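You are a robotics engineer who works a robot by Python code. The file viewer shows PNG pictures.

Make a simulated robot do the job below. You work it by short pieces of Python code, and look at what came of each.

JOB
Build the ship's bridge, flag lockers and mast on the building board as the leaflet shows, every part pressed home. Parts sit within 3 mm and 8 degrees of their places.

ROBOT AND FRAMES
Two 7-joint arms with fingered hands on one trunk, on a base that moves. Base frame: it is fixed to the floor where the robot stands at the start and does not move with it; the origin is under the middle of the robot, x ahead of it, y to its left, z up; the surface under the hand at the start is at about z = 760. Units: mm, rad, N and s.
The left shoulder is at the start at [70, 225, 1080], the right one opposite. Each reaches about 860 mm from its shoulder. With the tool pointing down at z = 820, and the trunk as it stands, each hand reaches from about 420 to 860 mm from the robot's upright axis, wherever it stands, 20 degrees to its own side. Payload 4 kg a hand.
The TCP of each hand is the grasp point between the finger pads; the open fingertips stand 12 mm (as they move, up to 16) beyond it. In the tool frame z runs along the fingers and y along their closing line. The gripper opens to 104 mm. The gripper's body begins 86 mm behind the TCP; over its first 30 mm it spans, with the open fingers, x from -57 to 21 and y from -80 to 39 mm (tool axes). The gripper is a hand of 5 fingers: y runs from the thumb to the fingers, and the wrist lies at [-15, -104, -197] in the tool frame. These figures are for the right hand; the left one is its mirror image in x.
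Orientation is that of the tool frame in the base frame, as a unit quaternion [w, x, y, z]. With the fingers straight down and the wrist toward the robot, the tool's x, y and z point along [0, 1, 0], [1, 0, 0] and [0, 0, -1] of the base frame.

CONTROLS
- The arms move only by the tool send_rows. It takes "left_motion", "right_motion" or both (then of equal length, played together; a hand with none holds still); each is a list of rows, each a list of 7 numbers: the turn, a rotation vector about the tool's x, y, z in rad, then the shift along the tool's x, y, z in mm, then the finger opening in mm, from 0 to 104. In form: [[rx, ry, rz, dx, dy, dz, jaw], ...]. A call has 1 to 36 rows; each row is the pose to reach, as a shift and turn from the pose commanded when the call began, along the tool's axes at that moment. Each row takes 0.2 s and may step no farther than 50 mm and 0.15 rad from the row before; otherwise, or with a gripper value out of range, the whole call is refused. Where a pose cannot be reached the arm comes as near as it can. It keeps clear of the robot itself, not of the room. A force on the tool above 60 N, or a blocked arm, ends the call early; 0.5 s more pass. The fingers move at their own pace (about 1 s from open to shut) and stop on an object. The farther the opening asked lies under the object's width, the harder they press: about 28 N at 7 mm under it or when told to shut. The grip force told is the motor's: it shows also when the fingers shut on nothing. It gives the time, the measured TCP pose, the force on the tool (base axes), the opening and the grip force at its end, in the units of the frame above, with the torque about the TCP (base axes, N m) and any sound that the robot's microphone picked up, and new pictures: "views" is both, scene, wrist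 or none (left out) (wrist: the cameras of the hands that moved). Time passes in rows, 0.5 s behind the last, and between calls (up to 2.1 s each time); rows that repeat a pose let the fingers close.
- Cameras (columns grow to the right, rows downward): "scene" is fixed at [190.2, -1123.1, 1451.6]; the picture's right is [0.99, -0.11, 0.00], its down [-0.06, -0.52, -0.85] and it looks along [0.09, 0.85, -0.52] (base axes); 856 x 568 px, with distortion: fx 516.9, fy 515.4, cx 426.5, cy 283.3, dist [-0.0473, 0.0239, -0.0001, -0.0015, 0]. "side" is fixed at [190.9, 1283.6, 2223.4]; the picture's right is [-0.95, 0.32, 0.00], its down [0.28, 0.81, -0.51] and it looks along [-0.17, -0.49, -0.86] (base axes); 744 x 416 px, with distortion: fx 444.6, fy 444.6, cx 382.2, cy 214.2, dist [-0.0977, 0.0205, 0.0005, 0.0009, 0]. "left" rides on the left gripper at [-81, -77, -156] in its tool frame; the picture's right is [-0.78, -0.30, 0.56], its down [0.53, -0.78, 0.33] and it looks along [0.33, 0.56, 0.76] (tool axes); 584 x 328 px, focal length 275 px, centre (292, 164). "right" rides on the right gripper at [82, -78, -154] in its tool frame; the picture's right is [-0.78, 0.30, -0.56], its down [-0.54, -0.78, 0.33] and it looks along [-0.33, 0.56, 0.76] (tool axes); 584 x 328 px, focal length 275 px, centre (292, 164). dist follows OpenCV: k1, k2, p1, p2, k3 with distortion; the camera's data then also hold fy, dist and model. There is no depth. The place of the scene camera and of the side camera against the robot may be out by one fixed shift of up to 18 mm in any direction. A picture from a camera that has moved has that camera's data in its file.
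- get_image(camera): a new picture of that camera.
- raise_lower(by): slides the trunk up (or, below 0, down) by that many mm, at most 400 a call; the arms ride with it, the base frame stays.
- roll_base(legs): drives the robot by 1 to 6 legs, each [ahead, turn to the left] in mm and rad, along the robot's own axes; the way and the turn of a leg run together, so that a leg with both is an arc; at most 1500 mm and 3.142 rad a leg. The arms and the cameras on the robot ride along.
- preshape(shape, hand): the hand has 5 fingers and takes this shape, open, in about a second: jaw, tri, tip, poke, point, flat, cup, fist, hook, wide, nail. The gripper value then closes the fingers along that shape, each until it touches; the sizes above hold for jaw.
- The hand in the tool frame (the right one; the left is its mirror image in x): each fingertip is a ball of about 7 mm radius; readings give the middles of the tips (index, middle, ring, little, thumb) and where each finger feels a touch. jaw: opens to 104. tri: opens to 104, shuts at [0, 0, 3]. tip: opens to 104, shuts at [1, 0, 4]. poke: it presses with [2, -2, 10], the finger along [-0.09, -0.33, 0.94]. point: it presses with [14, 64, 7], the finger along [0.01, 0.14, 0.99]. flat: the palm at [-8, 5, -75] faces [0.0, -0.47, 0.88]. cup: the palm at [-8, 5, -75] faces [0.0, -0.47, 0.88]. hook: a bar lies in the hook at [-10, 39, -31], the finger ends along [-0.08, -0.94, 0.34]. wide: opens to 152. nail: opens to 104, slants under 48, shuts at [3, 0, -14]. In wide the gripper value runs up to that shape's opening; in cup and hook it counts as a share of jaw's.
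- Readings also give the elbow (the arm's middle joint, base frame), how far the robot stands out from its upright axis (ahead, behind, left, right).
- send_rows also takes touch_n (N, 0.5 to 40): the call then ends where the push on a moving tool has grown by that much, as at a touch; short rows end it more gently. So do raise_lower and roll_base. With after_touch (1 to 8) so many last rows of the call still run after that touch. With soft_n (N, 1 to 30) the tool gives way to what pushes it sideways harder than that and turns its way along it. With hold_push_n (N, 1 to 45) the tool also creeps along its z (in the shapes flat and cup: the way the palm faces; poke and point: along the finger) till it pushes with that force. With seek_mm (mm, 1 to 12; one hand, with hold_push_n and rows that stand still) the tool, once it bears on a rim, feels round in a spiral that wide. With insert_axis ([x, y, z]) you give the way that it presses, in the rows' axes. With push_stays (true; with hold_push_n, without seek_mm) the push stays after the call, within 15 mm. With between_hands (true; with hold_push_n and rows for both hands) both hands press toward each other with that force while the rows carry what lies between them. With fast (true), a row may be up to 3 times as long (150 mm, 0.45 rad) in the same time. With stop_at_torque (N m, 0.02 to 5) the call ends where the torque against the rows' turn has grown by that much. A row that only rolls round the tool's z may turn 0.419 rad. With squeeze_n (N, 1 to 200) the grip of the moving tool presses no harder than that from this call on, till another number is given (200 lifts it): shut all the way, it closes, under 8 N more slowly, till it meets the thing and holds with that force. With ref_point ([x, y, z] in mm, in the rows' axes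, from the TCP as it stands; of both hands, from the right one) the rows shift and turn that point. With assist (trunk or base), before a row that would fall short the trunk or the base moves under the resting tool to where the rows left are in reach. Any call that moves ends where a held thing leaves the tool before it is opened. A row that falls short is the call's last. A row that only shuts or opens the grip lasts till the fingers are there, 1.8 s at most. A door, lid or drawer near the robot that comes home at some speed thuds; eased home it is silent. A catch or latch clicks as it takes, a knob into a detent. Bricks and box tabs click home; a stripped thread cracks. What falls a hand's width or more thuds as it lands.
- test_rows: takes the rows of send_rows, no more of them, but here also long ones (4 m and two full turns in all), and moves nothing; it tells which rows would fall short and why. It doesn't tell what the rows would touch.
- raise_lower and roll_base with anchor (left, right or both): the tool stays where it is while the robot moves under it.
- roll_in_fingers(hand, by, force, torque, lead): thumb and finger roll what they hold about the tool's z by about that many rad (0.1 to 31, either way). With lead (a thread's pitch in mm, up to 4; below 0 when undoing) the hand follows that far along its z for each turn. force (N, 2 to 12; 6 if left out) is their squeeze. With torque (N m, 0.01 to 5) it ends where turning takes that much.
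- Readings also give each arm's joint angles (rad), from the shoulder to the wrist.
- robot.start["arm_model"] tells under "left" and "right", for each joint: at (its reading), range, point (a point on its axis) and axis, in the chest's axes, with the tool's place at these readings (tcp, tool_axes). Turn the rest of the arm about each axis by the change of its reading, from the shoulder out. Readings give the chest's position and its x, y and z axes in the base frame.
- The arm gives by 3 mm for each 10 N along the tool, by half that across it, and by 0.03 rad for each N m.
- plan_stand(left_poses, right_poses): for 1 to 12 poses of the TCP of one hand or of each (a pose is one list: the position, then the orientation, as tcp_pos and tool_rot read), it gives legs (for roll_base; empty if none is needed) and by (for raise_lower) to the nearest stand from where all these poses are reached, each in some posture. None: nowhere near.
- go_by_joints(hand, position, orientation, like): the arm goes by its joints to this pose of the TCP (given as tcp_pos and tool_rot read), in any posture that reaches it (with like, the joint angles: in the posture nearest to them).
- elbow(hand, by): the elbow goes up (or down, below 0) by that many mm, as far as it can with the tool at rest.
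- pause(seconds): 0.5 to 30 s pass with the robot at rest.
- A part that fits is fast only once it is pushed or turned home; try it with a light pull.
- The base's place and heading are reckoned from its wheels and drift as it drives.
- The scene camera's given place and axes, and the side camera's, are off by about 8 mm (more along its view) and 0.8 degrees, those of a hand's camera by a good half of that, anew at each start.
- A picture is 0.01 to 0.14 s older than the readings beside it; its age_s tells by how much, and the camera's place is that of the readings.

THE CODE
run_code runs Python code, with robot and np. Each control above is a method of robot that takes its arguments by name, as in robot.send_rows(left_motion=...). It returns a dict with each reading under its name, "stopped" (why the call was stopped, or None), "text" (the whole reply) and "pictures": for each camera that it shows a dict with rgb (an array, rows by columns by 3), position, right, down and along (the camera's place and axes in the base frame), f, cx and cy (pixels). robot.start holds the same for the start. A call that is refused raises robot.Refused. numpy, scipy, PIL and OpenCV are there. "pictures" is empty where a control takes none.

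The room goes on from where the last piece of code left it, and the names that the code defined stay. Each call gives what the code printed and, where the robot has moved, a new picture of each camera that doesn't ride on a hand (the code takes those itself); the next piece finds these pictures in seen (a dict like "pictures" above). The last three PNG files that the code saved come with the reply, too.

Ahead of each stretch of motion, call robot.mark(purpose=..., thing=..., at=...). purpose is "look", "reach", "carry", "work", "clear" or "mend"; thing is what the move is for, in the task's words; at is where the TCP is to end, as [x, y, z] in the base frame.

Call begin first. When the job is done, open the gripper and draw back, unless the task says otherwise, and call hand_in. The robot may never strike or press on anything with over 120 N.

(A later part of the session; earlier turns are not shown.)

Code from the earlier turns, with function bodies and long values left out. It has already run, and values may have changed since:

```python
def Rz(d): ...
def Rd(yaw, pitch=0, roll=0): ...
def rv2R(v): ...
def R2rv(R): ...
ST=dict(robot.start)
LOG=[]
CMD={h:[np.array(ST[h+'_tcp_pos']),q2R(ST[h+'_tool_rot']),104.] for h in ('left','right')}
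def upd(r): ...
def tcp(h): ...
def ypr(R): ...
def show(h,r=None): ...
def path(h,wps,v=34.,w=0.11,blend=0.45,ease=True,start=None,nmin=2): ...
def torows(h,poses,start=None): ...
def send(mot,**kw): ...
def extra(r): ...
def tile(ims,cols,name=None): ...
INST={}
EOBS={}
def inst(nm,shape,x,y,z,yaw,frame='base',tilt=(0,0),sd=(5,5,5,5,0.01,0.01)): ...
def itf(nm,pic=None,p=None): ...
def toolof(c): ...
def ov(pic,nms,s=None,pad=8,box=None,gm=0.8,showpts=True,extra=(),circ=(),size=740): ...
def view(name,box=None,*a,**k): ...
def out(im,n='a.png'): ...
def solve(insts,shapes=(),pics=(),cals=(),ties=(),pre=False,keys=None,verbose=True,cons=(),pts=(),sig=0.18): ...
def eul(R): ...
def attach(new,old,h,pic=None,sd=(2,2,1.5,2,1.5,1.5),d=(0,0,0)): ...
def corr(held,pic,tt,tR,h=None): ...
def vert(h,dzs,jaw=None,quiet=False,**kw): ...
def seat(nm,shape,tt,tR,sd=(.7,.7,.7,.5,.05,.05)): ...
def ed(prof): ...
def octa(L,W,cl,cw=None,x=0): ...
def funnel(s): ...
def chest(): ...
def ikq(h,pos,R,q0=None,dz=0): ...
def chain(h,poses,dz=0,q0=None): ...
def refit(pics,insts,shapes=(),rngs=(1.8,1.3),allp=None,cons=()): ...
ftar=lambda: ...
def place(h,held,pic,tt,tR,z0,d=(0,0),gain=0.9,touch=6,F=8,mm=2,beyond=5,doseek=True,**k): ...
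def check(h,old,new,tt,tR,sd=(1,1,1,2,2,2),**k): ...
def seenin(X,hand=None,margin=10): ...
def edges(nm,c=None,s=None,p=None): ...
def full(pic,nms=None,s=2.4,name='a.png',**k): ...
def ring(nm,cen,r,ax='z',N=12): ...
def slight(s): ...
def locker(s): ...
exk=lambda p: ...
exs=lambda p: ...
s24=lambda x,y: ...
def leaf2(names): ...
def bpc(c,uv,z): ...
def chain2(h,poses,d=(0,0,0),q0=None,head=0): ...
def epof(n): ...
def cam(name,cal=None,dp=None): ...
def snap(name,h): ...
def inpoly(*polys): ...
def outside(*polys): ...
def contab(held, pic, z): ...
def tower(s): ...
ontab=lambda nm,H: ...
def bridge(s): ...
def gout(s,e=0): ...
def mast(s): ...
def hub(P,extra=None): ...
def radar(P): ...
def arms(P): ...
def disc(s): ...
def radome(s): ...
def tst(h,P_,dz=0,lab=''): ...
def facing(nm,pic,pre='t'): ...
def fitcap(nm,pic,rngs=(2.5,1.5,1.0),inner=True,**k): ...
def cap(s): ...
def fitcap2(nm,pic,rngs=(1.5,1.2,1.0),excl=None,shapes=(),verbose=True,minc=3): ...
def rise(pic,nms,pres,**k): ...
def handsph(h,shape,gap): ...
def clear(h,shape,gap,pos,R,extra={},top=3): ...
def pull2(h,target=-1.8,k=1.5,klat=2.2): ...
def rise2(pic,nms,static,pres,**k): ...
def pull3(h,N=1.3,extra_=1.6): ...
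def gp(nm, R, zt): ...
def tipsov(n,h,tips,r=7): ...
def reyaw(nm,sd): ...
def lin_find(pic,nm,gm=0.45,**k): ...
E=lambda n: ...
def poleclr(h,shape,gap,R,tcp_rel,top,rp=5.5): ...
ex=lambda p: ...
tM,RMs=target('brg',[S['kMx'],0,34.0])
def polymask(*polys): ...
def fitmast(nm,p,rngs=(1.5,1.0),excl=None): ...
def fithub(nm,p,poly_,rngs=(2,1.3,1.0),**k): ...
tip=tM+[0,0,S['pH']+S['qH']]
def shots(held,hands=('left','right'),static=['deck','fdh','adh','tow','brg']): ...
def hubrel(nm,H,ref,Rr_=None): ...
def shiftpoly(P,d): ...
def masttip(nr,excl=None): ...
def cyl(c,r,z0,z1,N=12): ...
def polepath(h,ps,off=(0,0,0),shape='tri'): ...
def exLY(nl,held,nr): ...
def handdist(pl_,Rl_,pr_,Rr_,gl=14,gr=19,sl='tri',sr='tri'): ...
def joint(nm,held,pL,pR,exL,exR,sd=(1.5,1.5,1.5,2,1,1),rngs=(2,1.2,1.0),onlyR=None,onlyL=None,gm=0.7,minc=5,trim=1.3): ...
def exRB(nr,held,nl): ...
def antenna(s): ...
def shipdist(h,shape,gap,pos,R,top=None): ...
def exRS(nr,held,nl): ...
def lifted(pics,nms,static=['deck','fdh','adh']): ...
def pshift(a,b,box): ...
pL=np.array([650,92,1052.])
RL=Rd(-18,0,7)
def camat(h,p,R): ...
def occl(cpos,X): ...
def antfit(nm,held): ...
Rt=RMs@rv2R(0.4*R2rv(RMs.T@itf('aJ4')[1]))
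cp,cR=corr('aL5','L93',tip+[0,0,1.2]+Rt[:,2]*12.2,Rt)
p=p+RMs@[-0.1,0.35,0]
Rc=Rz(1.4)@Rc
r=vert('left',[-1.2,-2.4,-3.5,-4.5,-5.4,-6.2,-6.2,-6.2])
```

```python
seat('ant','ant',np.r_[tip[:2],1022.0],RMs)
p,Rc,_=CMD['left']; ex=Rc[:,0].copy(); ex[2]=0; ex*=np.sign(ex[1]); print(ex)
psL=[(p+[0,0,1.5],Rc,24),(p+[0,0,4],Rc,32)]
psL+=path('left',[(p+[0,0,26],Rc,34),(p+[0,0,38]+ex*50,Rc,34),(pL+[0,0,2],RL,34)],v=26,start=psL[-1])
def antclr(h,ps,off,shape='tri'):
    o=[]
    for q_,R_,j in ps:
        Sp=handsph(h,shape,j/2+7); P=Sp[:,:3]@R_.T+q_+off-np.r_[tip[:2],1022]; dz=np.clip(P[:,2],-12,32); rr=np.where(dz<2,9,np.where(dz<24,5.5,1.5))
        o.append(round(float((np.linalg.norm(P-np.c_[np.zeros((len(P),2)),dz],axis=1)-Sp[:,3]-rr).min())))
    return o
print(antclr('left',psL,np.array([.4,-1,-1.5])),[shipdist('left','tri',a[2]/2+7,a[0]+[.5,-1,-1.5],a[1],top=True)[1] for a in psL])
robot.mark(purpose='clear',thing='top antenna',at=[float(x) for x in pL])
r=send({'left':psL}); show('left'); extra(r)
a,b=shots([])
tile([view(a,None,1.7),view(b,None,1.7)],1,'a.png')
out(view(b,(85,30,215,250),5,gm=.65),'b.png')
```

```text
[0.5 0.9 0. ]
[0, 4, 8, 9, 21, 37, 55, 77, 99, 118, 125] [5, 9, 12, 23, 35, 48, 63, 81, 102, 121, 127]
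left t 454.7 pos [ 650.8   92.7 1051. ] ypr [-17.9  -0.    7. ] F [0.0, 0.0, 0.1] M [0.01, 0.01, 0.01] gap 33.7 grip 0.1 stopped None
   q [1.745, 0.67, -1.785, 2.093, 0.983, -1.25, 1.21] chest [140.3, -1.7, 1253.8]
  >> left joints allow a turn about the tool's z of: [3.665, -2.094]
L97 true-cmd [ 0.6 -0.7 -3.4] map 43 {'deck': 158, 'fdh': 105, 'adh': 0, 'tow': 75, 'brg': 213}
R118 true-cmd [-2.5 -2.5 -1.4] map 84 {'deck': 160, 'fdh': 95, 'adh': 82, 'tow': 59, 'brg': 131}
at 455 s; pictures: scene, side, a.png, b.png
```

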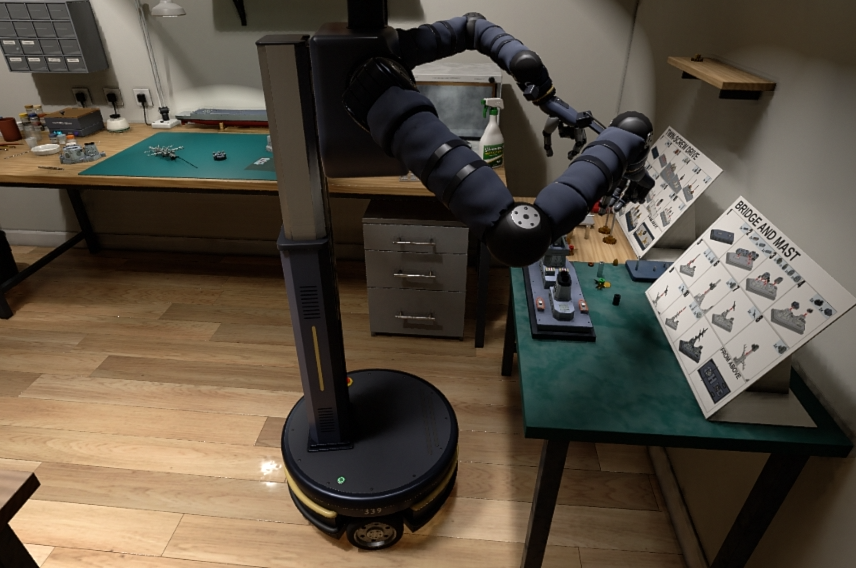

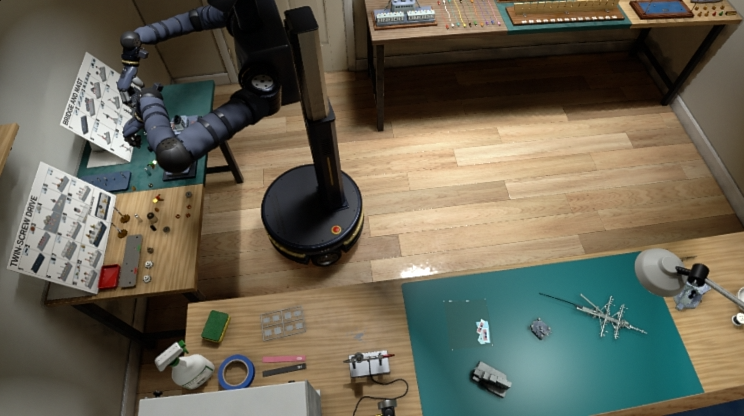

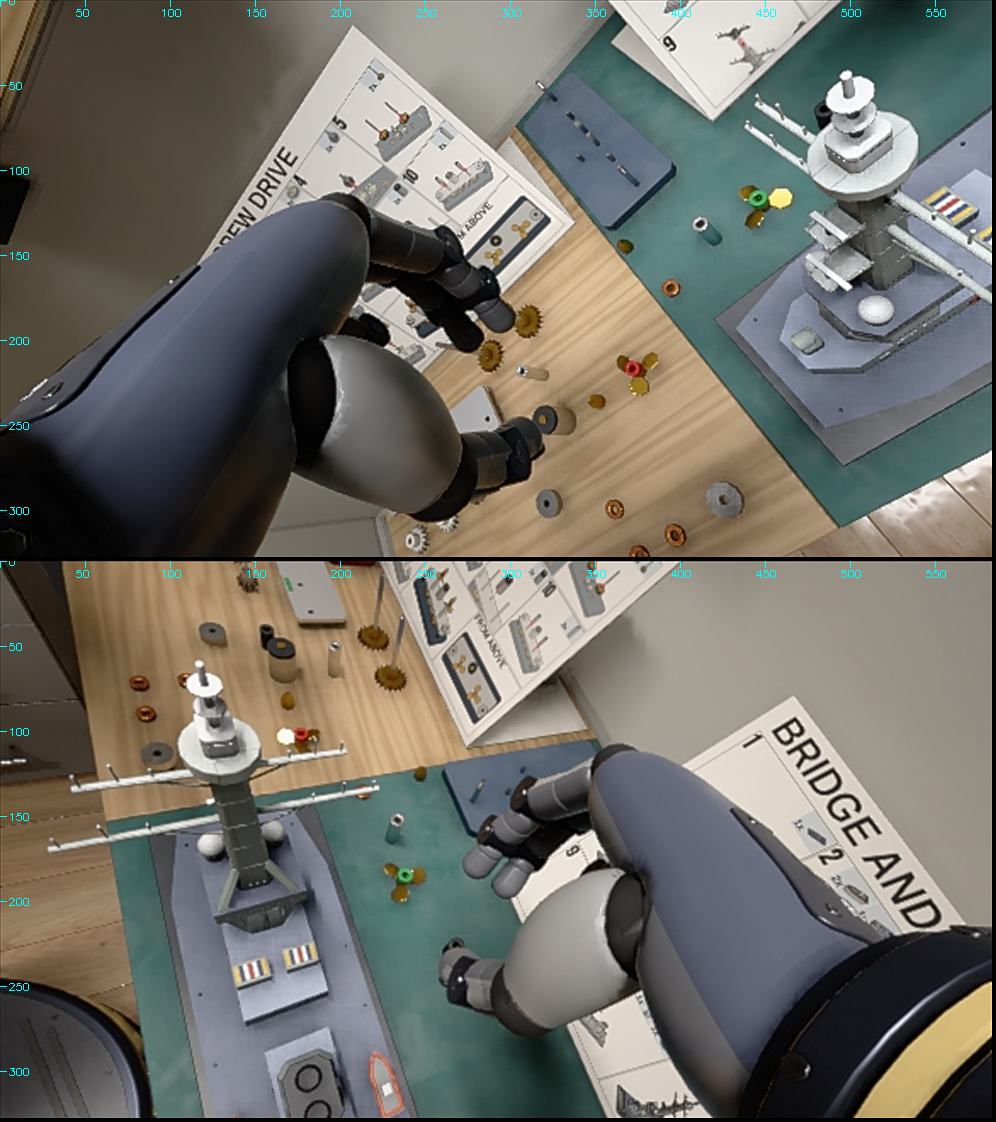

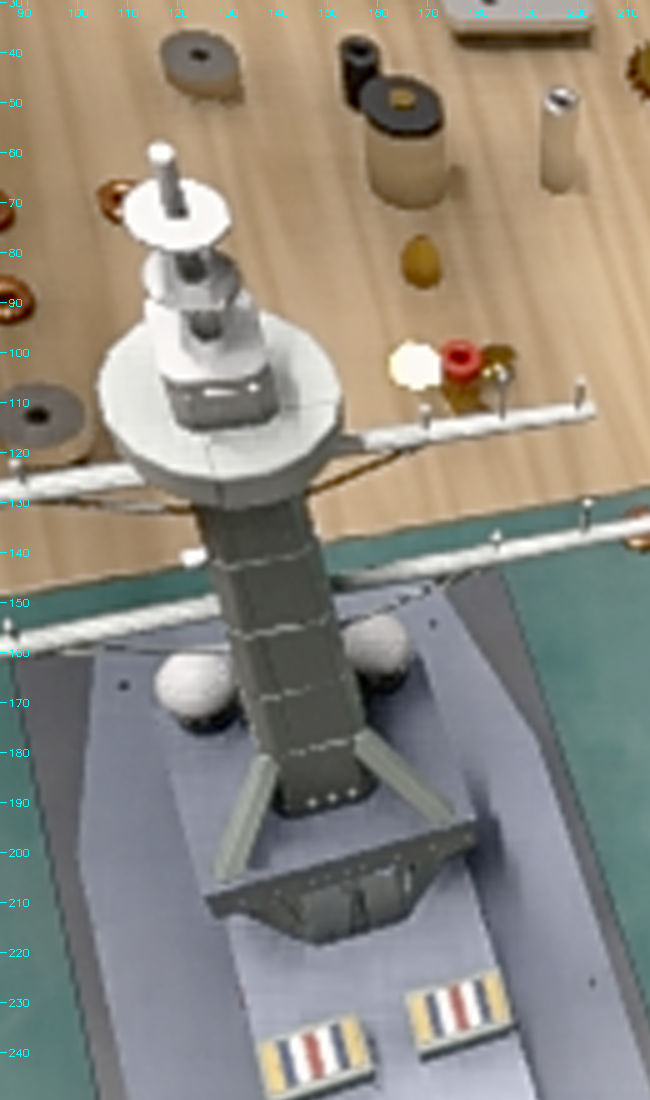

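```python
for nm in ('ant','disc'):
    I=INST[nm]; inst('_u',I['shape'],*I['p'][:4],sd=(1,1,1.5,3,1.5,1.5))
    for rg in (1.8,1.2,1.0):
        for p in ('L97','R118'): lin_find(p,'_u',gm=.9,rng=rg,minc=4,usemask=False,trim=.5)
        solve(['_u'],keys=[('L97','_u'),('R118','_u')],verbose=rg==1.0)
    hubrel('_u',12.2 if nm=='ant' else 14,tip)
    for p in ('L97','R118'): del EOBS[(p,'_u')]
c=cam('R118')
for nm in ['mast','brg','tow','radS','radP','lkS','lkP','fun','cap','sl','fdh','adh','colA','yardL']:
    E=edges(nm,c); P=np.array([e[:2] for e in E.values()]).reshape(-1,3); Q=(P-[tM[0],tM[1],869.5])@RMs
    print(nm,len(E),Q.min(0).round(1).tolist(),Q.max(0).round(1).tolist())
E=edges('mast',c)
for k,e in E.items(): print(k,((np.array(e[:2])-[tM[0],tM[1],869.5])@RMs).round(1).tolist())
tile([ov('R118',['mast','brg','tow','radS','radP'],box=(110,130,200,230),size=700,showpts=False),ov('L97',['mast','brg','tow','radS','radP'],box=(460,110,584,230),size=700,showpts=False)],2,'a.png')
```

```text
i _u [618.29, -48.73, 1021.96, 77.27, -0.23, 0.04] sd [0.01, 0.02, 0.03, 0.18, 0.06, 0.06]
rms {'L97:_u': 0.31, 'R118:_u': 0.27}
top [0.13, -0.21, 4.93] [-1.68, -0.24, 0.04] bottom [0.18, -0.21, -7.27]
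i _u [618.5, -48.71, 1009.15, 79.17, 0.05, 0.15] sd [0.02, 0.01, 0.03, 0.32, 0.16, 0.17]
rms {'L97:_u': 0.11, 'R118:_u': 0.21}
top [0.19, -0.41, -7.88] [0.22, 0.04, 0.15] bottom [0.18, -0.38, -21.88]
mast 34 [-19.5, -23.7, 0.7] [10.9, 23.7, 147.5]
brg 32 [-22.1, -28.1, -17.8] [33.9, 28.1, 7.0]
tow 28 [-24.7, -27.6, -52.0] [36.4, 27.3, -12.9]
radS 42 [13.4, -25.1, 0.1] [26.4, -10.9, 18.7]
radP 42 [13.4, 10.8, 0.1] [26.4, 25.1, 18.7]
lkS 12 [-61.6, -27.1, -52.1] [-46.7, -5.0, -38.2]
lkP 12 [-61.6, 5.0, -52.0] [-46.6, 27.1, -38.2]
fun 28 [-166.6, -17.8, -53.4] [-117.4, 17.4, -11.5]
cap 72 [-165.0, -14.0, -15.8] [-123.3, 13.9, 2.1]
sl 42 [46.9, -7.3, -51.9] [60.8, 6.9, -30.1]
fdh 22 [-82.5, -28.2, -52.1] [66.1, 28.0, -46.4]
adh 10 [-209.4, -21.2, -54.1] [-106.5, 20.8, -48.8]
colA 29 [-10.0, -11.5, 34.4] [25.2, 11.5, 60.1]
yardL 32 [-9.5, -45.0, 60.2] [9.4, 45.0, 84.1]
t0 [[-9.9, 6.9, 34.1], [-6.9, 10.0, 34.1]]
t1 [[-6.9, 10.0, 34.1], [6.9, 10.0, 34.1]]
t2 [[6.9, 10.0, 34.1], [9.9, 6.9, 34.1]]
t3 [[9.9, 6.9, 34.1], [9.9, -6.9, 34.1]]
t4 [[9.9, -6.9, 34.1], [6.9, -10.0, 34.1]]
t5 [[6.9, -10.0, 34.1], [-6.9, -10.0, 34.1]]
t6 [[-6.9, -10.0, 34.1], [-9.9, -6.9, 34.1]]
t7 [[-9.9, -6.9, 34.1], [-9.9, 6.9, 34.1]]
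f0 [[-10.9, 8.0, 0.7], [-7.9, 11.0, 0.7]]
f1 [[-7.9, 11.0, 0.7], [7.9, 11.0, 0.7]]
f2 [[7.9, 11.0, 0.7], [10.9, 8.0, 0.7]]
f3 [[10.9, 8.0, 0.7], [10.9, -8.0, 0.7]]
f4 [[10.9, -8.0, 0.7], [7.9, -11.0, 0.7]]
f5 [[7.9, -11.0, 0.7], [-7.9, -11.0, 0.7]]
f6 [[-7.9, -11.0, 0.7], [-10.9, -8.0, 0.7]]
f7 [[-10.9, -8.0, 0.7], [-10.9, 8.0, 0.7]]
p0 [[-4.4, 3.4, 34.1], [4.4, 3.4, 34.1]]
p1 [[4.4, 3.4, 34.1], [4.4, -3.4, 34.1]]
p2 [[4.4, -3.4, 34.1], [-4.4, -3.4, 34.1]]
p3 [[-4.4, -3.4, 34.1], [-4.4, 3.4, 34.1]]
Q0 [[-3.3, 2.3, 147.5], [3.3, 2.3, 147.5]]
Q1 [[3.3, 2.3, 147.5], [3.3, -2.3, 147.5]]
Q2 [[3.3, -2.3, 147.5], [-3.3, -2.3, 147.5]]
Q3 [[-3.3, -2.3, 147.5], [-3.3, 2.3, 147.5]]
v0 [[-4.4, 3.4, 34.1], [-4.4, 3.4, 145.2]]
v1 [[4.4, 3.4, 34.1], [4.4, 3.4, 145.2]]
v2 [[4.4, -3.4, 34.1], [4.4, -3.4, 145.2]]
v3 [[-4.4, -3.4, 34.1], [-4.4, -3.4, 145.2]]
_u0 [[-4.4, 3.4, 145.2], [4.4, 3.4, 145.2]]
_u1 [[4.4, 3.4, 145.2], [4.4, -3.4, 145.2]]
_u2 [[4.4, -3.4, 145.2], [-4.4, -3.4, 145.2]]
_u3 [[-4.4, -3.4, 145.2], [-4.4, 3.4, 145.2]]
_a [[-8.9, 9.0, 32.1], [-19.5, 23.7, 1.7]]
_b [[-8.9, -9.0, 32.1], [-19.5, -23.7, 1.7]]
at 455 s; pictures: a.png
```

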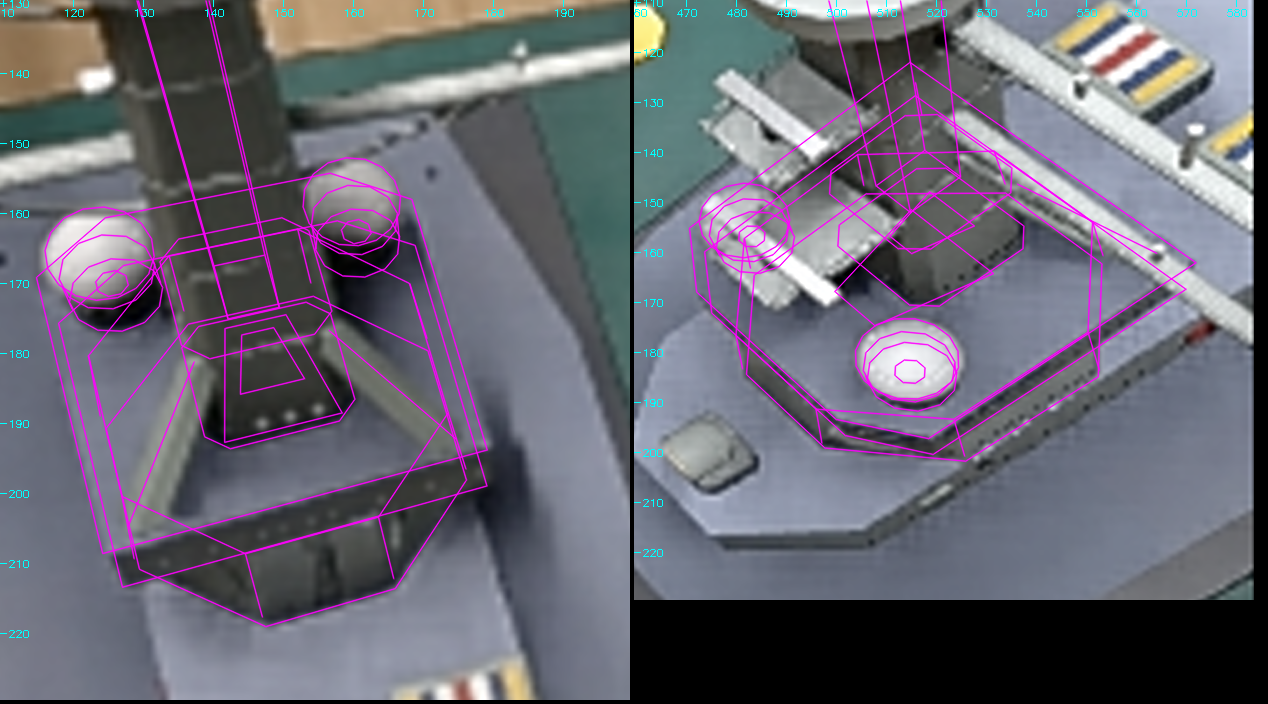

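```python
print(LOG[-1].keys())
for l in LOG:
    hh=[x for x in l.get('text','').split('\n') if x.startswith('heard')]
    if hh: print(l['time'],hh,'L',l['left_tcp_pos'],l['left_contact_force'],l['left_grip_force'],'R',l['right_tcp_pos'],l['right_contact_force'],l['right_grip_force'])
```

```text
dict_keys(['stopped', 'text', 'time', 'left_tcp_pos', 'left_tool_rot', 'left_contact_force', 'left_moment', 'left_finger_gap', 'left_grip_force', 'left_shape', 'left_fingertips', 'left_joint angles', 'left_elbow', 'right_tcp_pos', 'right_tool_rot', 'right_contact_force', 'right_moment', 'right_finger_gap', 'right_grip_force', 'right_shape', 'right_fingertips', 'right_joint angles', 'right_elbow', "left joints allow a turn about the tool's z of", 'trunk travel left (down, up)', 'robot x, y, heading', 'stands out', 'chest position', 'chest axes'])
27.4 ['heard: snap'] L [659.3, 319.2, 1055.6] [-0.4, -1.5, -0.5] 0.0 R [615.0, -50.2, 811.4] [-0.2, -0.2, 1.5] 28.3
43.7 ['heard: snap'] L [659.6, 320.7, 1130.8] [0.9, -0.6, 0.3] 0.0 R [539.8, -199.1, 805.5] [0.5, 2.2, 3.8] 13.8
73.2 ['heard: snap'] L [658.9, 320.1, 1130.2] [0.1, -0.2, -0.2] 0.1 R [632.4, -212.4, 806.5] [0.4, -0.9, 1.7] 6.1
96.1 ['heard: snap'] L [658.7, 319.9, 1130.5] [-0.3, 0.0, -0.5] 0.1 R [587.7, -203.5, 813.0] [-0.5, -1.3, 0.8] 24.1
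114.7 ['heard: snap'] L [658.7, 320.1, 1130.3] [-0.5, -0.4, 1.0] 0.1 R [590.6, -190.8, 843.7] [0.5, -1.4, 1.8] 21.9
129.7 ['heard: snap'] L [658.7, 320.0, 1130.4] [-0.3, 0.5, 0.1] 0.0 R [621.8, -104.9, 830.8] [-0.4, -1.0, 4.7] 11.9
152.1 ['heard: snap'] L [658.8, 320.1, 1130.2] [0.7, -0.1, -0.6] 0.1 R [627.8, 2.1, 831.5] [-0.7, -1.2, 1.7] 5.6
173.6 ['heard: snap'] L [590.7, -98.2, 831.9] [0.6, -2.5, 4.5] 11.8 R [602.6, -377.3, 931.8] [0.4, -0.2, -0.9] 0.0
191.7 ['heard: snap'] L [621.4, -42.5, 844.0] [-0.1, 1.0, 1.6] 19.4 R [602.7, -376.8, 931.8] [0.5, 0.1, -0.3] 0.1
218.2 ['heard: snap'] L [704.4, 361.1, 776.6] [0.2, -0.9, -0.1] 9.9 R [619.7, -44.0, 865.2] [0.3, -0.9, 5.2] 14.8
223.6 ['heard: pop'] L [706.9, 355.8, 772.1] [-0.3, 1.0, 7.4] 11.6 R [618.0, -43.5, 866.8] [0.1, -0.7, -1.0] 15.0
241.9 ['heard: snap'] L [706.4, 354.8, 784.1] [1.1, -0.1, 0.3] 11.9 R [621.0, -42.9, 842.4] [0.6, -0.3, 1.2] 15.7
250.2 ['heard: snap'] L [594.9, -188.7, 868.5] [-0.8, 2.9, 6.4] 11.9 R [739.8, -358.1, 868.5] [0.5, 0.6, -0.1] 0.0
251.1 ['heard: pop'] L [594.8, -186.8, 872.5] [0.8, 0.2, -0.3] 11.5 R [739.8, -358.2, 868.5] [-0.3, -0.7, -0.3] 0.1
257.6 ['heard: snap'] L [592.4, -188.8, 844.6] [-0.8, -0.9, 8.3] 14.2 R [740.2, -358.8, 868.8] [0.2, 0.0, 0.3] 0.0
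284.0 ['heard: snap'] L [641.6, 125.9, 924.4] [0.5, -0.4, -0.1] 5.9 R [640.7, -30.7, 883.1] [-1.2, 1.1, 4.2] 6.3
285.3 ['heard: pop'] L [642.0, 125.9, 924.4] [-0.6, 0.2, -0.1] 6.0 R [640.6, -29.4, 887.1] [-0.8, 0.5, -0.1] 6.5
286.4 ['heard: snap'] L [641.5, 125.7, 924.4] [0.3, -0.5, -0.5] 5.6 R [640.6, -30.5, 883.6] [-1.1, -0.1, 3.9] 5.9
304.8 ['heard: snap'] L [603.1, -23.7, 889.3] [0.5, 0.0, 2.4] 5.5 R [535.6, -397.3, 859.6] [0.6, 0.2, -0.5] 0.1
326.6 ['heard: snap'] L [618.1, -47.1, 970.9] [1.5, -0.7, 1.6] 7.0 R [643.1, -215.5, 1010.7] [-0.2, 0.3, 0.6] 8.2
420.2 ['heard: pop'] L [617.4, -47.0, 991.8] [0.1, -0.3, 2.1] 10.7 R [660.5, -198.3, 1059.9] [0.6, 0.2, 0.7] 9.7
452.0 ['heard: snap'] L [618.5, -51.3, 1023.6] [-0.6, 0.4, 5.8] 10.7 R [672.9, -166.7, 1016.0] [-0.7, -0.2, -0.4] 0.1
at 455 s; pictures: none, as the robot has not moved
```

```python
def pr(l,h): 
    hh=[x for x in l.get('text','').split('\n') if x.startswith('heard')]
    print(l['time'],h,l[h+'_tcp_pos'],'F',l[h+'_contact_force'],l.get(h+'_mean force'),'M',l[h+'_moment'],'gap',l[h+'_finger_gap'],'grip',l[h+'_grip_force'],hh,(l['stopped'] or '')[:30])
for l in LOG:
    t=l['time']
    if 216<t<243.5 or 282<t<288: pr(l,'right')
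    if 249<t<259 or 324<t<330 or 415<t<424: pr(l,'left')
```

```text
218.2 right [619.7, -44.0, 865.2] F [0.3, -0.9, 5.2] None M [0.01, 0.09, -0.01] gap 49.6 grip 14.8 ['heard: snap'] 
220.0 right [618.8, -43.6, 866.6] F [0.0, -1.5, -1.9] None M [0.02, 0.1, 0.03] gap 49.3 grip 15.0 [] 
221.9 right [618.7, -43.6, 866.7] F [-0.5, -1.4, -2.2] None M [-0.04, 0.11, -0.02] gap 49.3 grip 14.7 [] 
223.6 right [618.0, -43.5, 866.8] F [0.1, -0.7, -1.0] [0.17, -0.5, -1.08] M [-0.03, 0.04, -0.01] gap 49.3 grip 15.0 ['heard: pop'] 
225.1 right [619.6, -43.7, 874.4] F [-0.4, -0.5, -0.1] None M [0.02, 0.0, 0.02] gap 49.3 grip 15.2 [] 
227.6 right [619.9, -43.2, 865.7] F [-0.4, -1.2, 1.2] None M [0.0, 0.05, -0.01] gap 49.6 grip 14.8 [] stopped in row 9 (right hand):
229.1 right [619.8, -44.6, 864.8] F [-1.2, -0.1, 10.6] [-0.7, -0.93, 9.86] M [0.02, 0.09, 0.01] gap 49.4 grip 15.1 [] 
230.4 right [620.2, -44.2, 867.4] F [0.7, 0.2, -0.5] [0.2, -0.58, -0.49] M [-0.01, -0.01, 0.02] gap 49.4 grip 14.7 [] 
232.5 right [619.6, -43.4, 874.6] F [-0.4, -0.8, -0.4] None M [-0.05, 0.03, 0.0] gap 49.6 grip 14.4 [] 
235.4 right [619.6, -44.1, 864.9] F [0.7, -0.6, 2.1] None M [-0.01, 0.0, 0.0] gap 49.8 grip 15.0 [] stopped in row 11 (right hand)
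238.3 right [620.2, -42.5, 843.4] F [-0.8, 0.7, -0.1] None M [0.0, 0.04, 0.02] gap 67.3 grip 0.0 [] 
240.1 right [620.6, -42.8, 842.5] F [0.0, 0.3, -0.4] [-0.17, 0.0, -0.01] M [-0.04, 0.0, 0.0] gap 45.5 grip 15.9 [] 
241.9 right [621.0, -42.9, 842.4] F [0.6, -0.3, 1.2] None M [0.02, 0.01, -0.04] gap 45.6 grip 15.7 ['heard: snap'] stopped in row 6 (right hand):
242.8 right [620.6, -43.1, 842.8] F [3.2, -1.2, -1.0] [2.48, -0.63, -1.5] M [0.01, -0.02, -0.01] gap 45.2 grip 16.3 [] 
250.2 left [594.9, -188.7, 868.5] F [-0.8, 2.9, 6.4] None M [0.02, 0.09, 0.04] gap 18.0 grip 11.9 ['heard: snap'] 
251.1 left [594.8, -186.8, 872.5] F [0.8, 0.2, -0.3] [-0.07, 0.26, -1.27] M [-0.03, -0.03, 0.02] gap 18.0 grip 11.5 ['heard: pop'] 
254.6 left [590.8, -190.7, 845.1] F [0.6, -0.1, -0.6] None M [0.03, 0.0, 0.02] gap 48.2 grip 0.1 [] 
256.3 left [591.8, -189.4, 845.0] F [-0.1, 0.1, 1.2] [0.17, -0.2, 0.37] M [-0.02, 0.0, 0.01] gap 25.8 grip 14.1 [] 
257.6 left [592.4, -188.8, 844.6] F [-0.8, -0.9, 8.3] None M [-0.02, 0.0, 0.0] gap 25.1 grip 14.2 ['heard: snap'] 
284.0 right [640.7, -30.7, 883.1] F [-1.2, 1.1, 4.2] None M [0.02, -0.02, -0.04] gap 9.8 grip 6.3 ['heard: snap'] 
285.3 right [640.6, -29.4, 887.1] F [-0.8, 0.5, -0.1] None M [0.08, -0.02, -0.02] gap 9.2 grip 6.5 ['heard: pop'] 
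286.4 right [640.6, -30.5, 883.6] F [-1.1, -0.1, 3.9] None M [-0.02, 0.02, -0.02] gap 9.2 grip 5.9 ['heard: snap'] 
326.6 left [618.1, -47.1, 970.9] F [1.5, -0.7, 1.6] None M [0.02, 0.04, 0.0] gap 7.0 grip 7.0 ['heard: snap'] stopped in row 11 (left hand):
416.0 left [617.7, -48.0, 1036.9] F [-1.4, 0.5, -0.2] None M [0.01, -0.03, -0.02] gap 10.8 grip 7.8 [] 
420.2 left [617.4, -47.0, 991.8] F [0.1, -0.3, 2.1] None M [0.03, 0.0, 0.01] gap 11.0 grip 10.7 ['heard: pop'] stopped in row 18 (left hand):
422.8 left [616.3, -46.3, 1039.7] F [0.1, -0.3, 0.6] None M [0.0, -0.03, 0.01] gap 27.5 grip 0.1 []
at 455 s; pictures: none, as the robot has not moved
```

```python
oS=np.array([tM[0],tM[1],869.5])
def shipclr(h,shape,gap,pos,R,skip=(),top=4):
    Sp=handsph(h,shape,gap); P=(Sp[:,:3]@R.T+pos-oS)@RMs
    def seg(a,b,r):
        a=np.array(a,float); b=np.array(b,float); s=np.clip((P-a)@(b-a)/((b-a)@(b-a)+1e-9),0,1); return (np.linalg.norm(P-a-s[:,None]*(b-a),axis=1)-Sp[:,3]-r).min()
    def box(lo,hi): return (np.linalg.norm(P-np.clip(P,lo,hi),axis=1)-Sp[:,3]).min()
    d={'foot':box((-10.5,-10.4,0),(10.5,10.4,34)),'hubs':seg((0,0,42),(0,0,128),10.5),'disc':seg((0,0,133),(0,0,134),14),'ant':seg((0,0,140),(0,0,184),7),
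       'yardL':seg((0,-76,81),(0,76,81),2),'stayL':min(seg((0,0,68),(0,s*45,80),1) for s in(-1,1)),'antL':min(seg((0,y,81),(0,y,93),1.5) for y in(-72,-55,55,72)),
       'yardS':seg((0,-60,122.7),(0,60,122.7),2),'antS':min(seg((0,y,122),(0,y,133),1.5) for y in(-56,-43,43,56)),'radA':box((8,-12,44),(29,12,60)),'radB':box((8,-10,94),(21,10,106)),
       'strut':min(seg((-8.9,s*9,32.1),(-19.5,s*23.7,1.7),2.2) for s in(-1,1)),'radome':min(seg((20,s*18,2),(20,s*18,11.5),7.2) for s in(-1,1)),
       'bridge':box((-22,-28,-18),(34,28,0)),'tower':box((-25,-24,-52),(36,24,-18)),'lockers':box((-62,-27,-52),(-46,27,-38)),'funnel':box((-167,-18,-53),(-117,18,2)),'sl':box((46,-7,-52),(61,7,-30)),'fdh':box((-83,-28,-80),(66,28,-52))}
    return [(k,round(float(v),1)) for k,v in sorted(d.items(),key=lambda kv:kv[1]) if k not in skip][:top]
yaw0=eul(RMs)[0]-90
for roll in (35,45,52):
  RF=Rd(yaw0,0,roll)
  for xz in ((1,26),(2,27),(2,24)):
    gF=oS+RMs@[xz[0],0,xz[1]]-RF[:,2]*3.5
    print(roll,xz,'shut',shipclr('right','tip',17.3,gF,RF,skip=('foot',)),'open',shipclr('right','tip',23,gF,RF,top=3))
RF=Rd(yaw0,0,45); gF=oS+RMs@[1.5,0,26]-RF[:,2]*3.5
for d in (0,5,10,15,20,30,45): print(d,shipclr('right','tip',24,gF-RF[:,2]*d,RF))
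tst('right',[(gF-RF[:,2]*60,RF),(gF,RF),(gF-[0,0,6],RF)])
print('preshape open',shipclr('right','tri',60,*tcp('right')),clear('right','tri',60,*tcp('right')))
print(handdist(pL,RL,gF,RF,gl=24,sr='tip'))
```

```text
35 (1, 26) shut [('strut', 1.6), ('hubs', 4.1), ('radome', 8.7), ('radA', 9.9)] open [('foot', 4.1), ('strut', 5.4), ('hubs', 8.8)]
35 (2, 27) shut [('strut', 2.4), ('hubs', 3.6), ('radome', 8.5), ('radA', 8.7)] open [('foot', 4.1), ('strut', 6.2), ('hubs', 8.3)]
35 (2, 24) shut [('strut', 2.0), ('hubs', 5.1), ('radome', 6.7), ('radA', 10.9)] open [('foot', 4.1), ('strut', 6.1), ('radome', 7.2)]
45 (1, 26) shut [('strut', 1.1), ('hubs', 4.3), ('radome', 8.7), ('radA', 10.8)] open [('foot', 4.1), ('strut', 5.4), ('hubs', 8.8)]
45 (2, 27) shut [('strut', 1.8), ('hubs', 3.7), ('radome', 8.6), ('radA', 9.5)] open [('foot', 4.1), ('strut', 6.2), ('hubs', 8.3)]
45 (2, 24) shut [('strut', 1.4), ('hubs', 5.5), ('radome', 6.7), ('radA', 11.8)] open [('foot', 4.1), ('strut', 5.8), ('radome', 7.3)]
52 (1, 26) shut [('strut', 0.7), ('hubs', 4.4), ('radome', 8.7), ('radA', 11.4)] open [('foot', 4.1), ('strut', 5.3), ('hubs', 8.9)]
52 (2, 27) shut [('strut', 1.5), ('hubs', 3.8), ('radome', 8.6), ('radA', 10.1)] open [('foot', 4.1), ('strut', 6.1), ('hubs', 8.3)]
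52 (2, 24) shut [('strut', 1.0), ('hubs', 5.8), ('radome', 6.7), ('radA', 12.4)] open [('foot', 4.1), ('strut', 5.4), ('radome', 7.3)]
0 [('foot', 5.1), ('strut', 6.4), ('radome', 9.0), ('hubs', 9.7)]
5 [('strut', 4.6), ('foot', 5.1), ('hubs', 8.0), ('radA', 12.7)]
10 [('strut', 4.1), ('foot', 5.1), ('hubs', 7.2), ('radA', 12.7)]
15 [('strut', 4.9), ('foot', 5.4), ('hubs', 7.3), ('radA', 13.8)]
20 [('foot', 6.8), ('strut', 7.0), ('hubs', 8.3), ('radA', 15.9)]
30 [('hubs', 12.3), ('foot', 13.0), ('strut', 13.6), ('radA', 22.0)]
45 [('hubs', 19.9), ('stayL', 24.8), ('foot', 25.8), ('strut', 26.4)]
 0 every row is in reach
preshape open [('yardS', 69.2), ('antS', 70.2), ('antL', 76.5), ('yardL', 82.2)] [('leaf1', 201.9), ('spacer', 216.8), ('gprop', 221.3)]
125
at 455 s; pictures: scene, side
```

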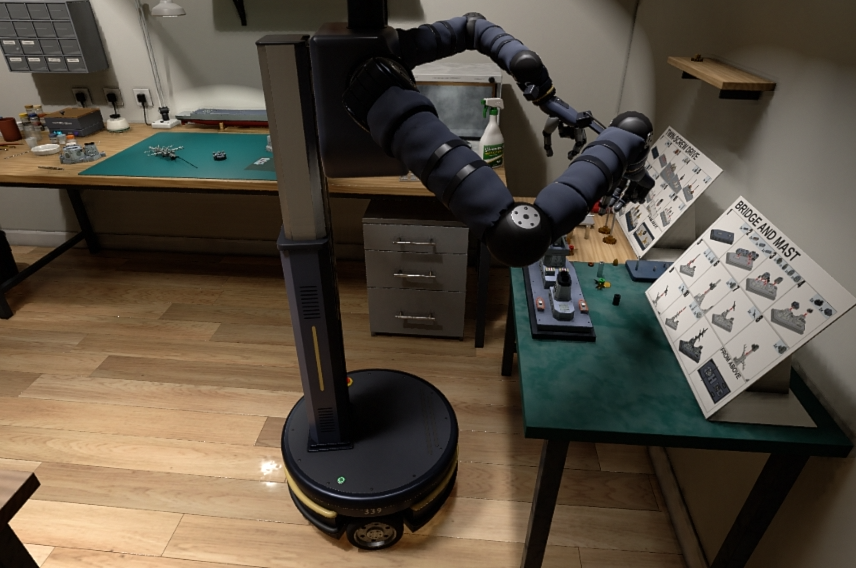

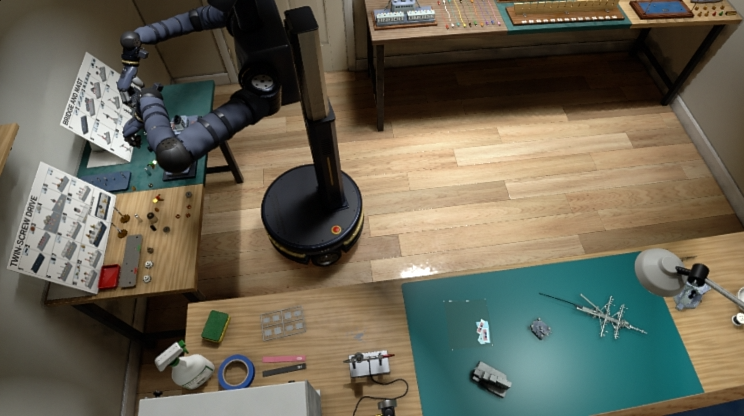

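```python
RF=Rd(yaw0,0,40); gF=oS+RMs@[2.5,0,26.5]-RF[:,2]*3.5
off=np.array([-2.5,-2.4,-1.2])
st=[CMD['right'][0],CMD['right'][1],104]
ps=path('right',[(gF-RF[:,2]*95-off+RMs@[-15,-5,-8],RF,40),(gF-RF[:,2]*38-off,RF,38)],v=26,w=0.12,start=st)
print(len(ps),[shipclr('right','tip',j/2+7,q_+off,R_,top=1)[0] for q_,R_,j in ps])
print(robot.test_rows(right_motion=torows('right',ps))['text'].split('\n')[0])
robot.mark(purpose='mend',thing='mast',at=[float(x) for x in gF])
r=upd(robot.preshape(shape='tip',hand='right')); CMD['right'][2]=104; extra(r)
r=send({'right':ps}); show('right'); extra(r); print(ST['right_fingertips'])
a,b=shots([])
tile([view(a,None,1.7),view(b,None,1.7)],1,'a.png')
```

```text
12 [('yardS', 75.3), ('yardS', 71.9), ('yardS', 68.5), ('yardS', 66.0), ('yardS', 64.6), ('yardS', 64.9), ('antL', 65.5), ('hubs', 61.1), ('hubs', 49.7), ('hubs', 33.3), ('hubs', 19.2), ('hubs', 15.2)]
every row is in reach
right t 458.7 pos [613.1 -69.6 927.9] ypr [-11.   -0.3  40.1] F [-0.3, -0.2, -0.4] M [0.01, -0.01, 0.01] gap 37.6 grip 0.1 stopped None
   q [0.222, 0.641, -0.658, 2.171, 0.33, -1.019, 1.372] chest [139.8, -2.2, 1255.6]
  >> right joints allow a turn about the tool's z of: [1.92, -0.873]
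[[1.3, 24.8, 4.6], [-8.8, -3.8, -47.3], [-24.4, -7.0, -55.3], [-37.3, -7.8, -61.9], [-0.6, -27.0, 2.9]]
L98 true-cmd [ 0.4 -0.7 -3.4] map 43 {'deck': 154, 'fdh': 105, 'adh': 0, 'tow': 75, 'brg': 212}
R119 true-cmd [-3.3 -1.6 -1.7] map 145 {'deck': 98, 'fdh': 91, 'adh': 41, 'tow': 33, 'brg': 151}
at 459 s; pictures: scene, side, a.png
```

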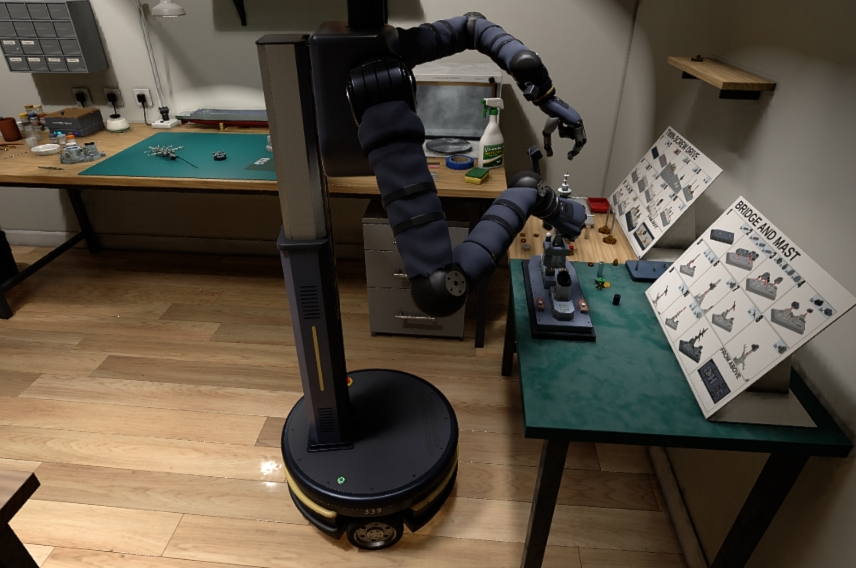

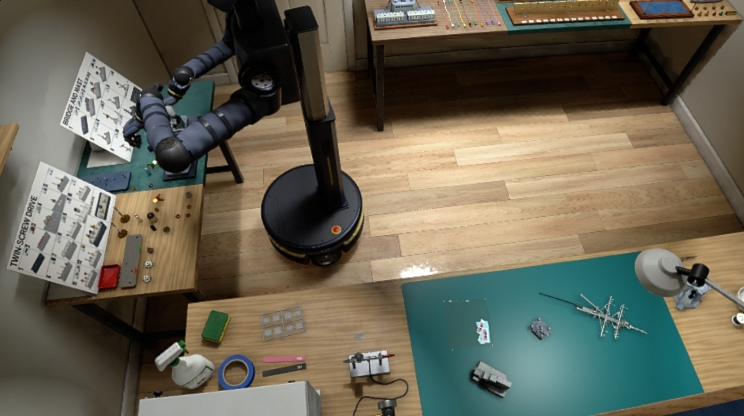

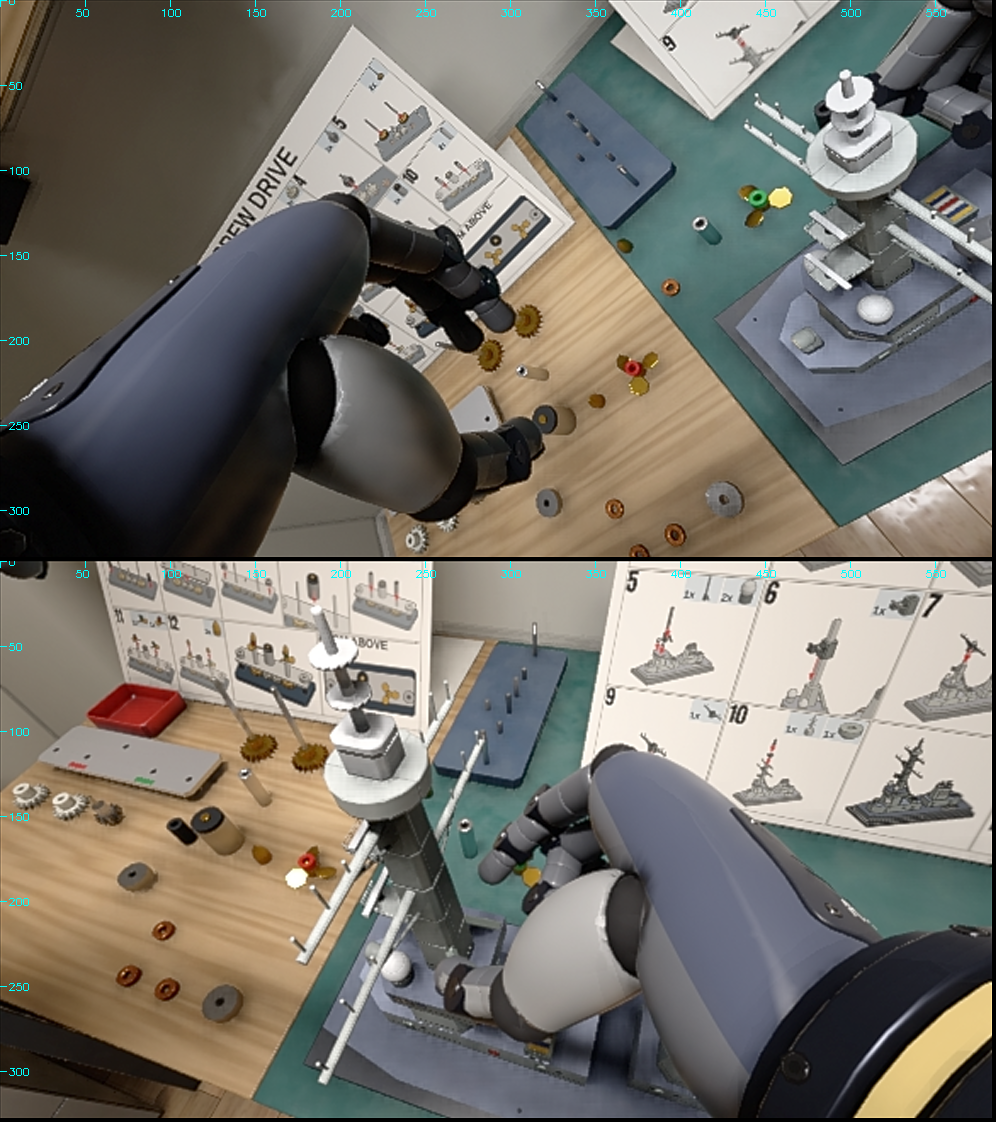

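```python
for l in LOG:
    for h in ('right','left'):
        if l.get(h+'_shape')=='tip' and l[h+'_finger_gap']<45:
            f=l[h+'_fingertips']; print(l['time'],h,l[h+'_finger_gap'],l[h+'_grip_force'],f[0],f[4],'mid y %.1f'%((f[0][1]+f[4][1])/2))
tp_,tR_=toolof(cam('R119')); print('TCP in ship',((tp_-oS)@RMs).round(2),ypr(tR_),'line',(RF.T@(tp_-gF)).round(2))
out(ov('R119',['mast','brg','radP','radS','ant','disc','yardS'],box=(160,15,340,300),size=1000,showpts=False),'a.png')
```

```text
55.2 right 29.8 4.4 [-0.6, 20.2, 4.4] [0.3, -22.5, 3.5] mid y -1.2
56.8 right 27.5 0.0 [-0.6, 20.2, 4.4] [0.3, -22.5, 3.5] mid y -1.2
58.3 right 11.7 15.6 [7.3, 8.6, 3.5] [-1.1, -10.5, 1.3] mid y -1.0
60.8 right 29.4 0.0 [0.5, 21.2, 3.9] [0.0, -22.7, 3.2] mid y -0.8
62.8 right 29.4 0.0 [0.5, 21.2, 3.9] [0.0, -22.7, 3.2] mid y -0.8
64.5 right 28.7 0.0 [0.5, 21.2, 3.9] [0.1, -21.1, 2.8] mid y 0.0
66.5 right 28.7 0.1 [0.5, 21.2, 3.9] [0.1, -21.1, 2.8] mid y 0.0
67.2 right 16.7 0.0 [0.0, 15.3, 3.9] [0.1, -15.0, 3.0] mid y 0.2
68.2 right 10.3 6.4 [1.3, 12.0, 3.7] [-0.6, -12.4, 2.9] mid y -0.2
70.9 right 9.6 6.1 [1.3, 12.0, 3.7] [-0.6, -12.4, 2.9] mid y -0.2
73.2 right 9.5 6.1 [1.3, 12.0, 3.7] [-0.6, -12.4, 2.9] mid y -0.2
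74.0 right 9.4 6.1 [1.3, 12.0, 3.7] [-0.6, -12.4, 2.9] mid y -0.2
142.3 right 23.9 0.0 [0.0, 18.1, 4.5] [0.0, -20.9, 3.0] mid y -1.4
143.8 right 25.0 0.0 [-0.3, 19.4, 4.4] [0.5, -19.4, 2.5] mid y 0.0
145.9 right 10.2 5.9 [0.7, 10.5, 4.2] [0.0, -13.6, 3.0] mid y -1.5
149.7 right 8.7 6.4 [0.7, 10.5, 4.2] [1.4, -12.4, 2.9] mid y -1.0
152.1 right 10.9 5.6 [0.7, 10.5, 4.2] [-1.0, -13.4, 1.9] mid y -1.5
152.9 right 10.6 6.0 [0.7, 10.5, 4.2] [1.2, -13.5, 2.3] mid y -1.5
153.8 right 10.6 6.0 [0.7, 10.5, 4.2] [1.2, -13.5, 2.3] mid y -1.5
157.9 right 25.2 0.0 [-0.4, 20.6, 4.3] [-0.3, -20.6, 2.6] mid y 0.0
159.8 right 25.2 0.1 [-0.4, 20.6, 4.3] [-0.3, -20.6, 2.6] mid y 0.0
161.4 right 25.2 0.0 [-0.4, 20.6, 4.3] [-0.3, -20.6, 2.6] mid y 0.0
163.2 right 25.2 0.1 [-0.4, 20.6, 4.3] [-0.3, -20.6, 2.6] mid y 0.0
164.5 right 25.2 0.0 [-0.4, 20.6, 4.3] [-0.3, -20.6, 2.6] mid y 0.0
166.2 right 25.2 0.0 [-0.4, 20.6, 4.3] [-0.3, -20.6, 2.6] mid y 0.0
168.1 right 25.2 0.1 [-0.4, 20.6, 4.3] [-0.3, -20.6, 2.6] mid y 0.0
171.6 right 25.2 0.1 [-0.4, 20.6, 4.3] [-0.3, -20.6, 2.6] mid y 0.0
173.6 right 25.2 0.0 [-0.4, 20.6, 4.3] [-0.3, -20.6, 2.6] mid y 0.0
174.5 right 25.2 0.0 [-0.4, 20.6, 4.3] [-0.3, -20.6, 2.6] mid y 0.0
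175.4 right 25.2 0.1 [-0.4, 20.6, 4.3] [-0.3, -20.6, 2.6] mid y 0.0
180.3 right 25.2 0.1 [-0.4, 20.6, 4.3] [-0.3, -20.6, 2.6] mid y 0.0
182.7 right 25.2 0.1 [-0.4, 20.6, 4.3] [-0.3, -20.6, 2.6] mid y 0.0
184.6 right 25.2 0.0 [-0.4, 20.6, 4.3] [-0.3, -20.6, 2.6] mid y 0.0
188.9 right 25.2 0.0 [-0.4, 20.6, 4.3] [-0.3, -20.6, 2.6] mid y 0.0
191.7 right 25.2 0.1 [-0.4, 20.6, 4.3] [-0.3, -20.6, 2.6] mid y 0.0
192.5 right 25.2 0.1 [-0.4, 20.6, 4.3] [-0.3, -20.6, 2.6] mid y 0.0
274.7 right 25.6 0.5 [1.2, 12.8, 3.3] [0.2, -21.9, 1.8] mid y -4.5
274.7 left 23.6 0.1 [-0.8, 16.7, 3.5] [0.1, -18.7, 2.6] mid y -1.0
276.4 right 27.6 0.1 [-0.3, 20.6, 3.7] [0.1, -21.6, 3.3] mid y -0.5
276.4 left 24.5 0.2 [0.5, 18.3, 3.0] [0.2, -20.2, 3.5] mid y -0.9
278.4 right 9.6 6.2 [0.8, 10.0, 4.4] [0.2, -13.8, 2.1] mid y -1.9
278.4 left 14.1 6.0 [-1.7, 11.4, 2.9] [-0.3, -12.7, 1.6] mid y -0.6
281.9 right 9.6 6.2 [0.8, 10.0, 4.4] [0.2, -13.8, 2.1] mid y -1.9
281.9 left 14.1 5.6 [-1.7, 11.4, 2.9] [-0.3, -12.7, 1.6] mid y -0.6
284.0 right 9.8 6.3 [1.0, 8.6, 4.0] [2.1, -14.3, 1.6] mid y -2.9
284.0 left 12.1 5.9 [-1.7, 11.4, 2.9] [-0.1, -13.4, 2.6] mid y -1.0
285.3 right 9.2 6.5 [0.8, 10.3, 4.4] [1.3, -13.5, 3.2] mid y -1.6
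285.3 left 12.1 6.0 [-1.7, 11.4, 2.9] [-0.1, -13.4, 2.6] mid y -1.0
286.4 right 9.2 5.9 [1.3, 8.6, 4.3] [1.3, -13.5, 3.2] mid y -2.5
286.4 left 12.1 5.6 [-1.7, 11.4, 2.9] [-0.1, -13.4, 2.6] mid y -1.0
289.5 right 27.7 0.0 [0.7, 19.9, 3.3] [-0.4, -21.4, 3.4] mid y -0.8
289.5 left 13.7 6.4 [-1.3, 12.1, 3.7] [-1.3, -12.1, 2.2] mid y 0.0
291.6 right 24.3 0.0 [0.7, 19.9, 3.3] [-0.4, -21.4, 3.4] mid y -0.8
291.6 left 13.6 5.8 [-1.3, 12.1, 3.7] [-0.2, -12.3, 1.8] mid y -0.1
295.9 left 10.1 5.9 [-1.3, 12.1, 3.7] [0.8, -12.9, 3.1] mid y -0.4
298.5 left 8.4 6.4 [-0.5, 9.5, 4.4] [-1.1, -11.9, 2.6] mid y -1.2
300.5 left 15.4 0.0 [0.0, 16.1, 5.1] [-0.9, -15.8, 4.0] mid y 0.2
302.7 left 10.4 5.8 [-1.2, 13.2, 3.9] [-0.1, -11.4, 2.9] mid y 0.9
304.8 left 11.0 5.5 [-1.2, 13.2, 3.9] [-0.1, -11.4, 2.9] mid y 0.9
309.8 left 34.4 0.1 [-0.2, 24.2, 4.2] [0.2, -23.4, 2.6] mid y 0.4
310.7 left 34.4 0.0 [-0.2, 24.2, 4.2] [0.2, -23.4, 2.6] mid y 0.4
312.9 left 24.8 0.1 [-0.6, 20.1, 3.9] [-0.4, -19.9, 2.7] mid y 0.1
315.2 left 6.8 7.1 [-1.0, 8.2, 4.3] [0.4, -10.2, 2.7] mid y -1.0
316.9 left 6.8 7.3 [-1.0, 8.2, 4.3] [0.4, -10.2, 2.7] mid y -1.0
322.2 left 6.8 7.1 [-1.0, 8.2, 4.3] [0.4, -10.2, 2.7] mid y -1.0
323.6 left 6.8 7.2 [-1.0, 8.2, 4.3] [0.4, -10.2, 2.7] mid y -1.0
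326.6 left 7.0 7.0 [-1.0, 8.2, 4.3] [0.4, -10.2, 2.7] mid y -1.0
458.7 right 37.6 0.1 [1.3, 24.8, 4.6] [-0.6, -27.0, 2.9] mid y -1.1
TCP in ship [-23.6   1.   57.8] [-10.9  -0.3  40. ] line [  0.1  -1.  -37.2]
at 459 s; pictures: a.png
```

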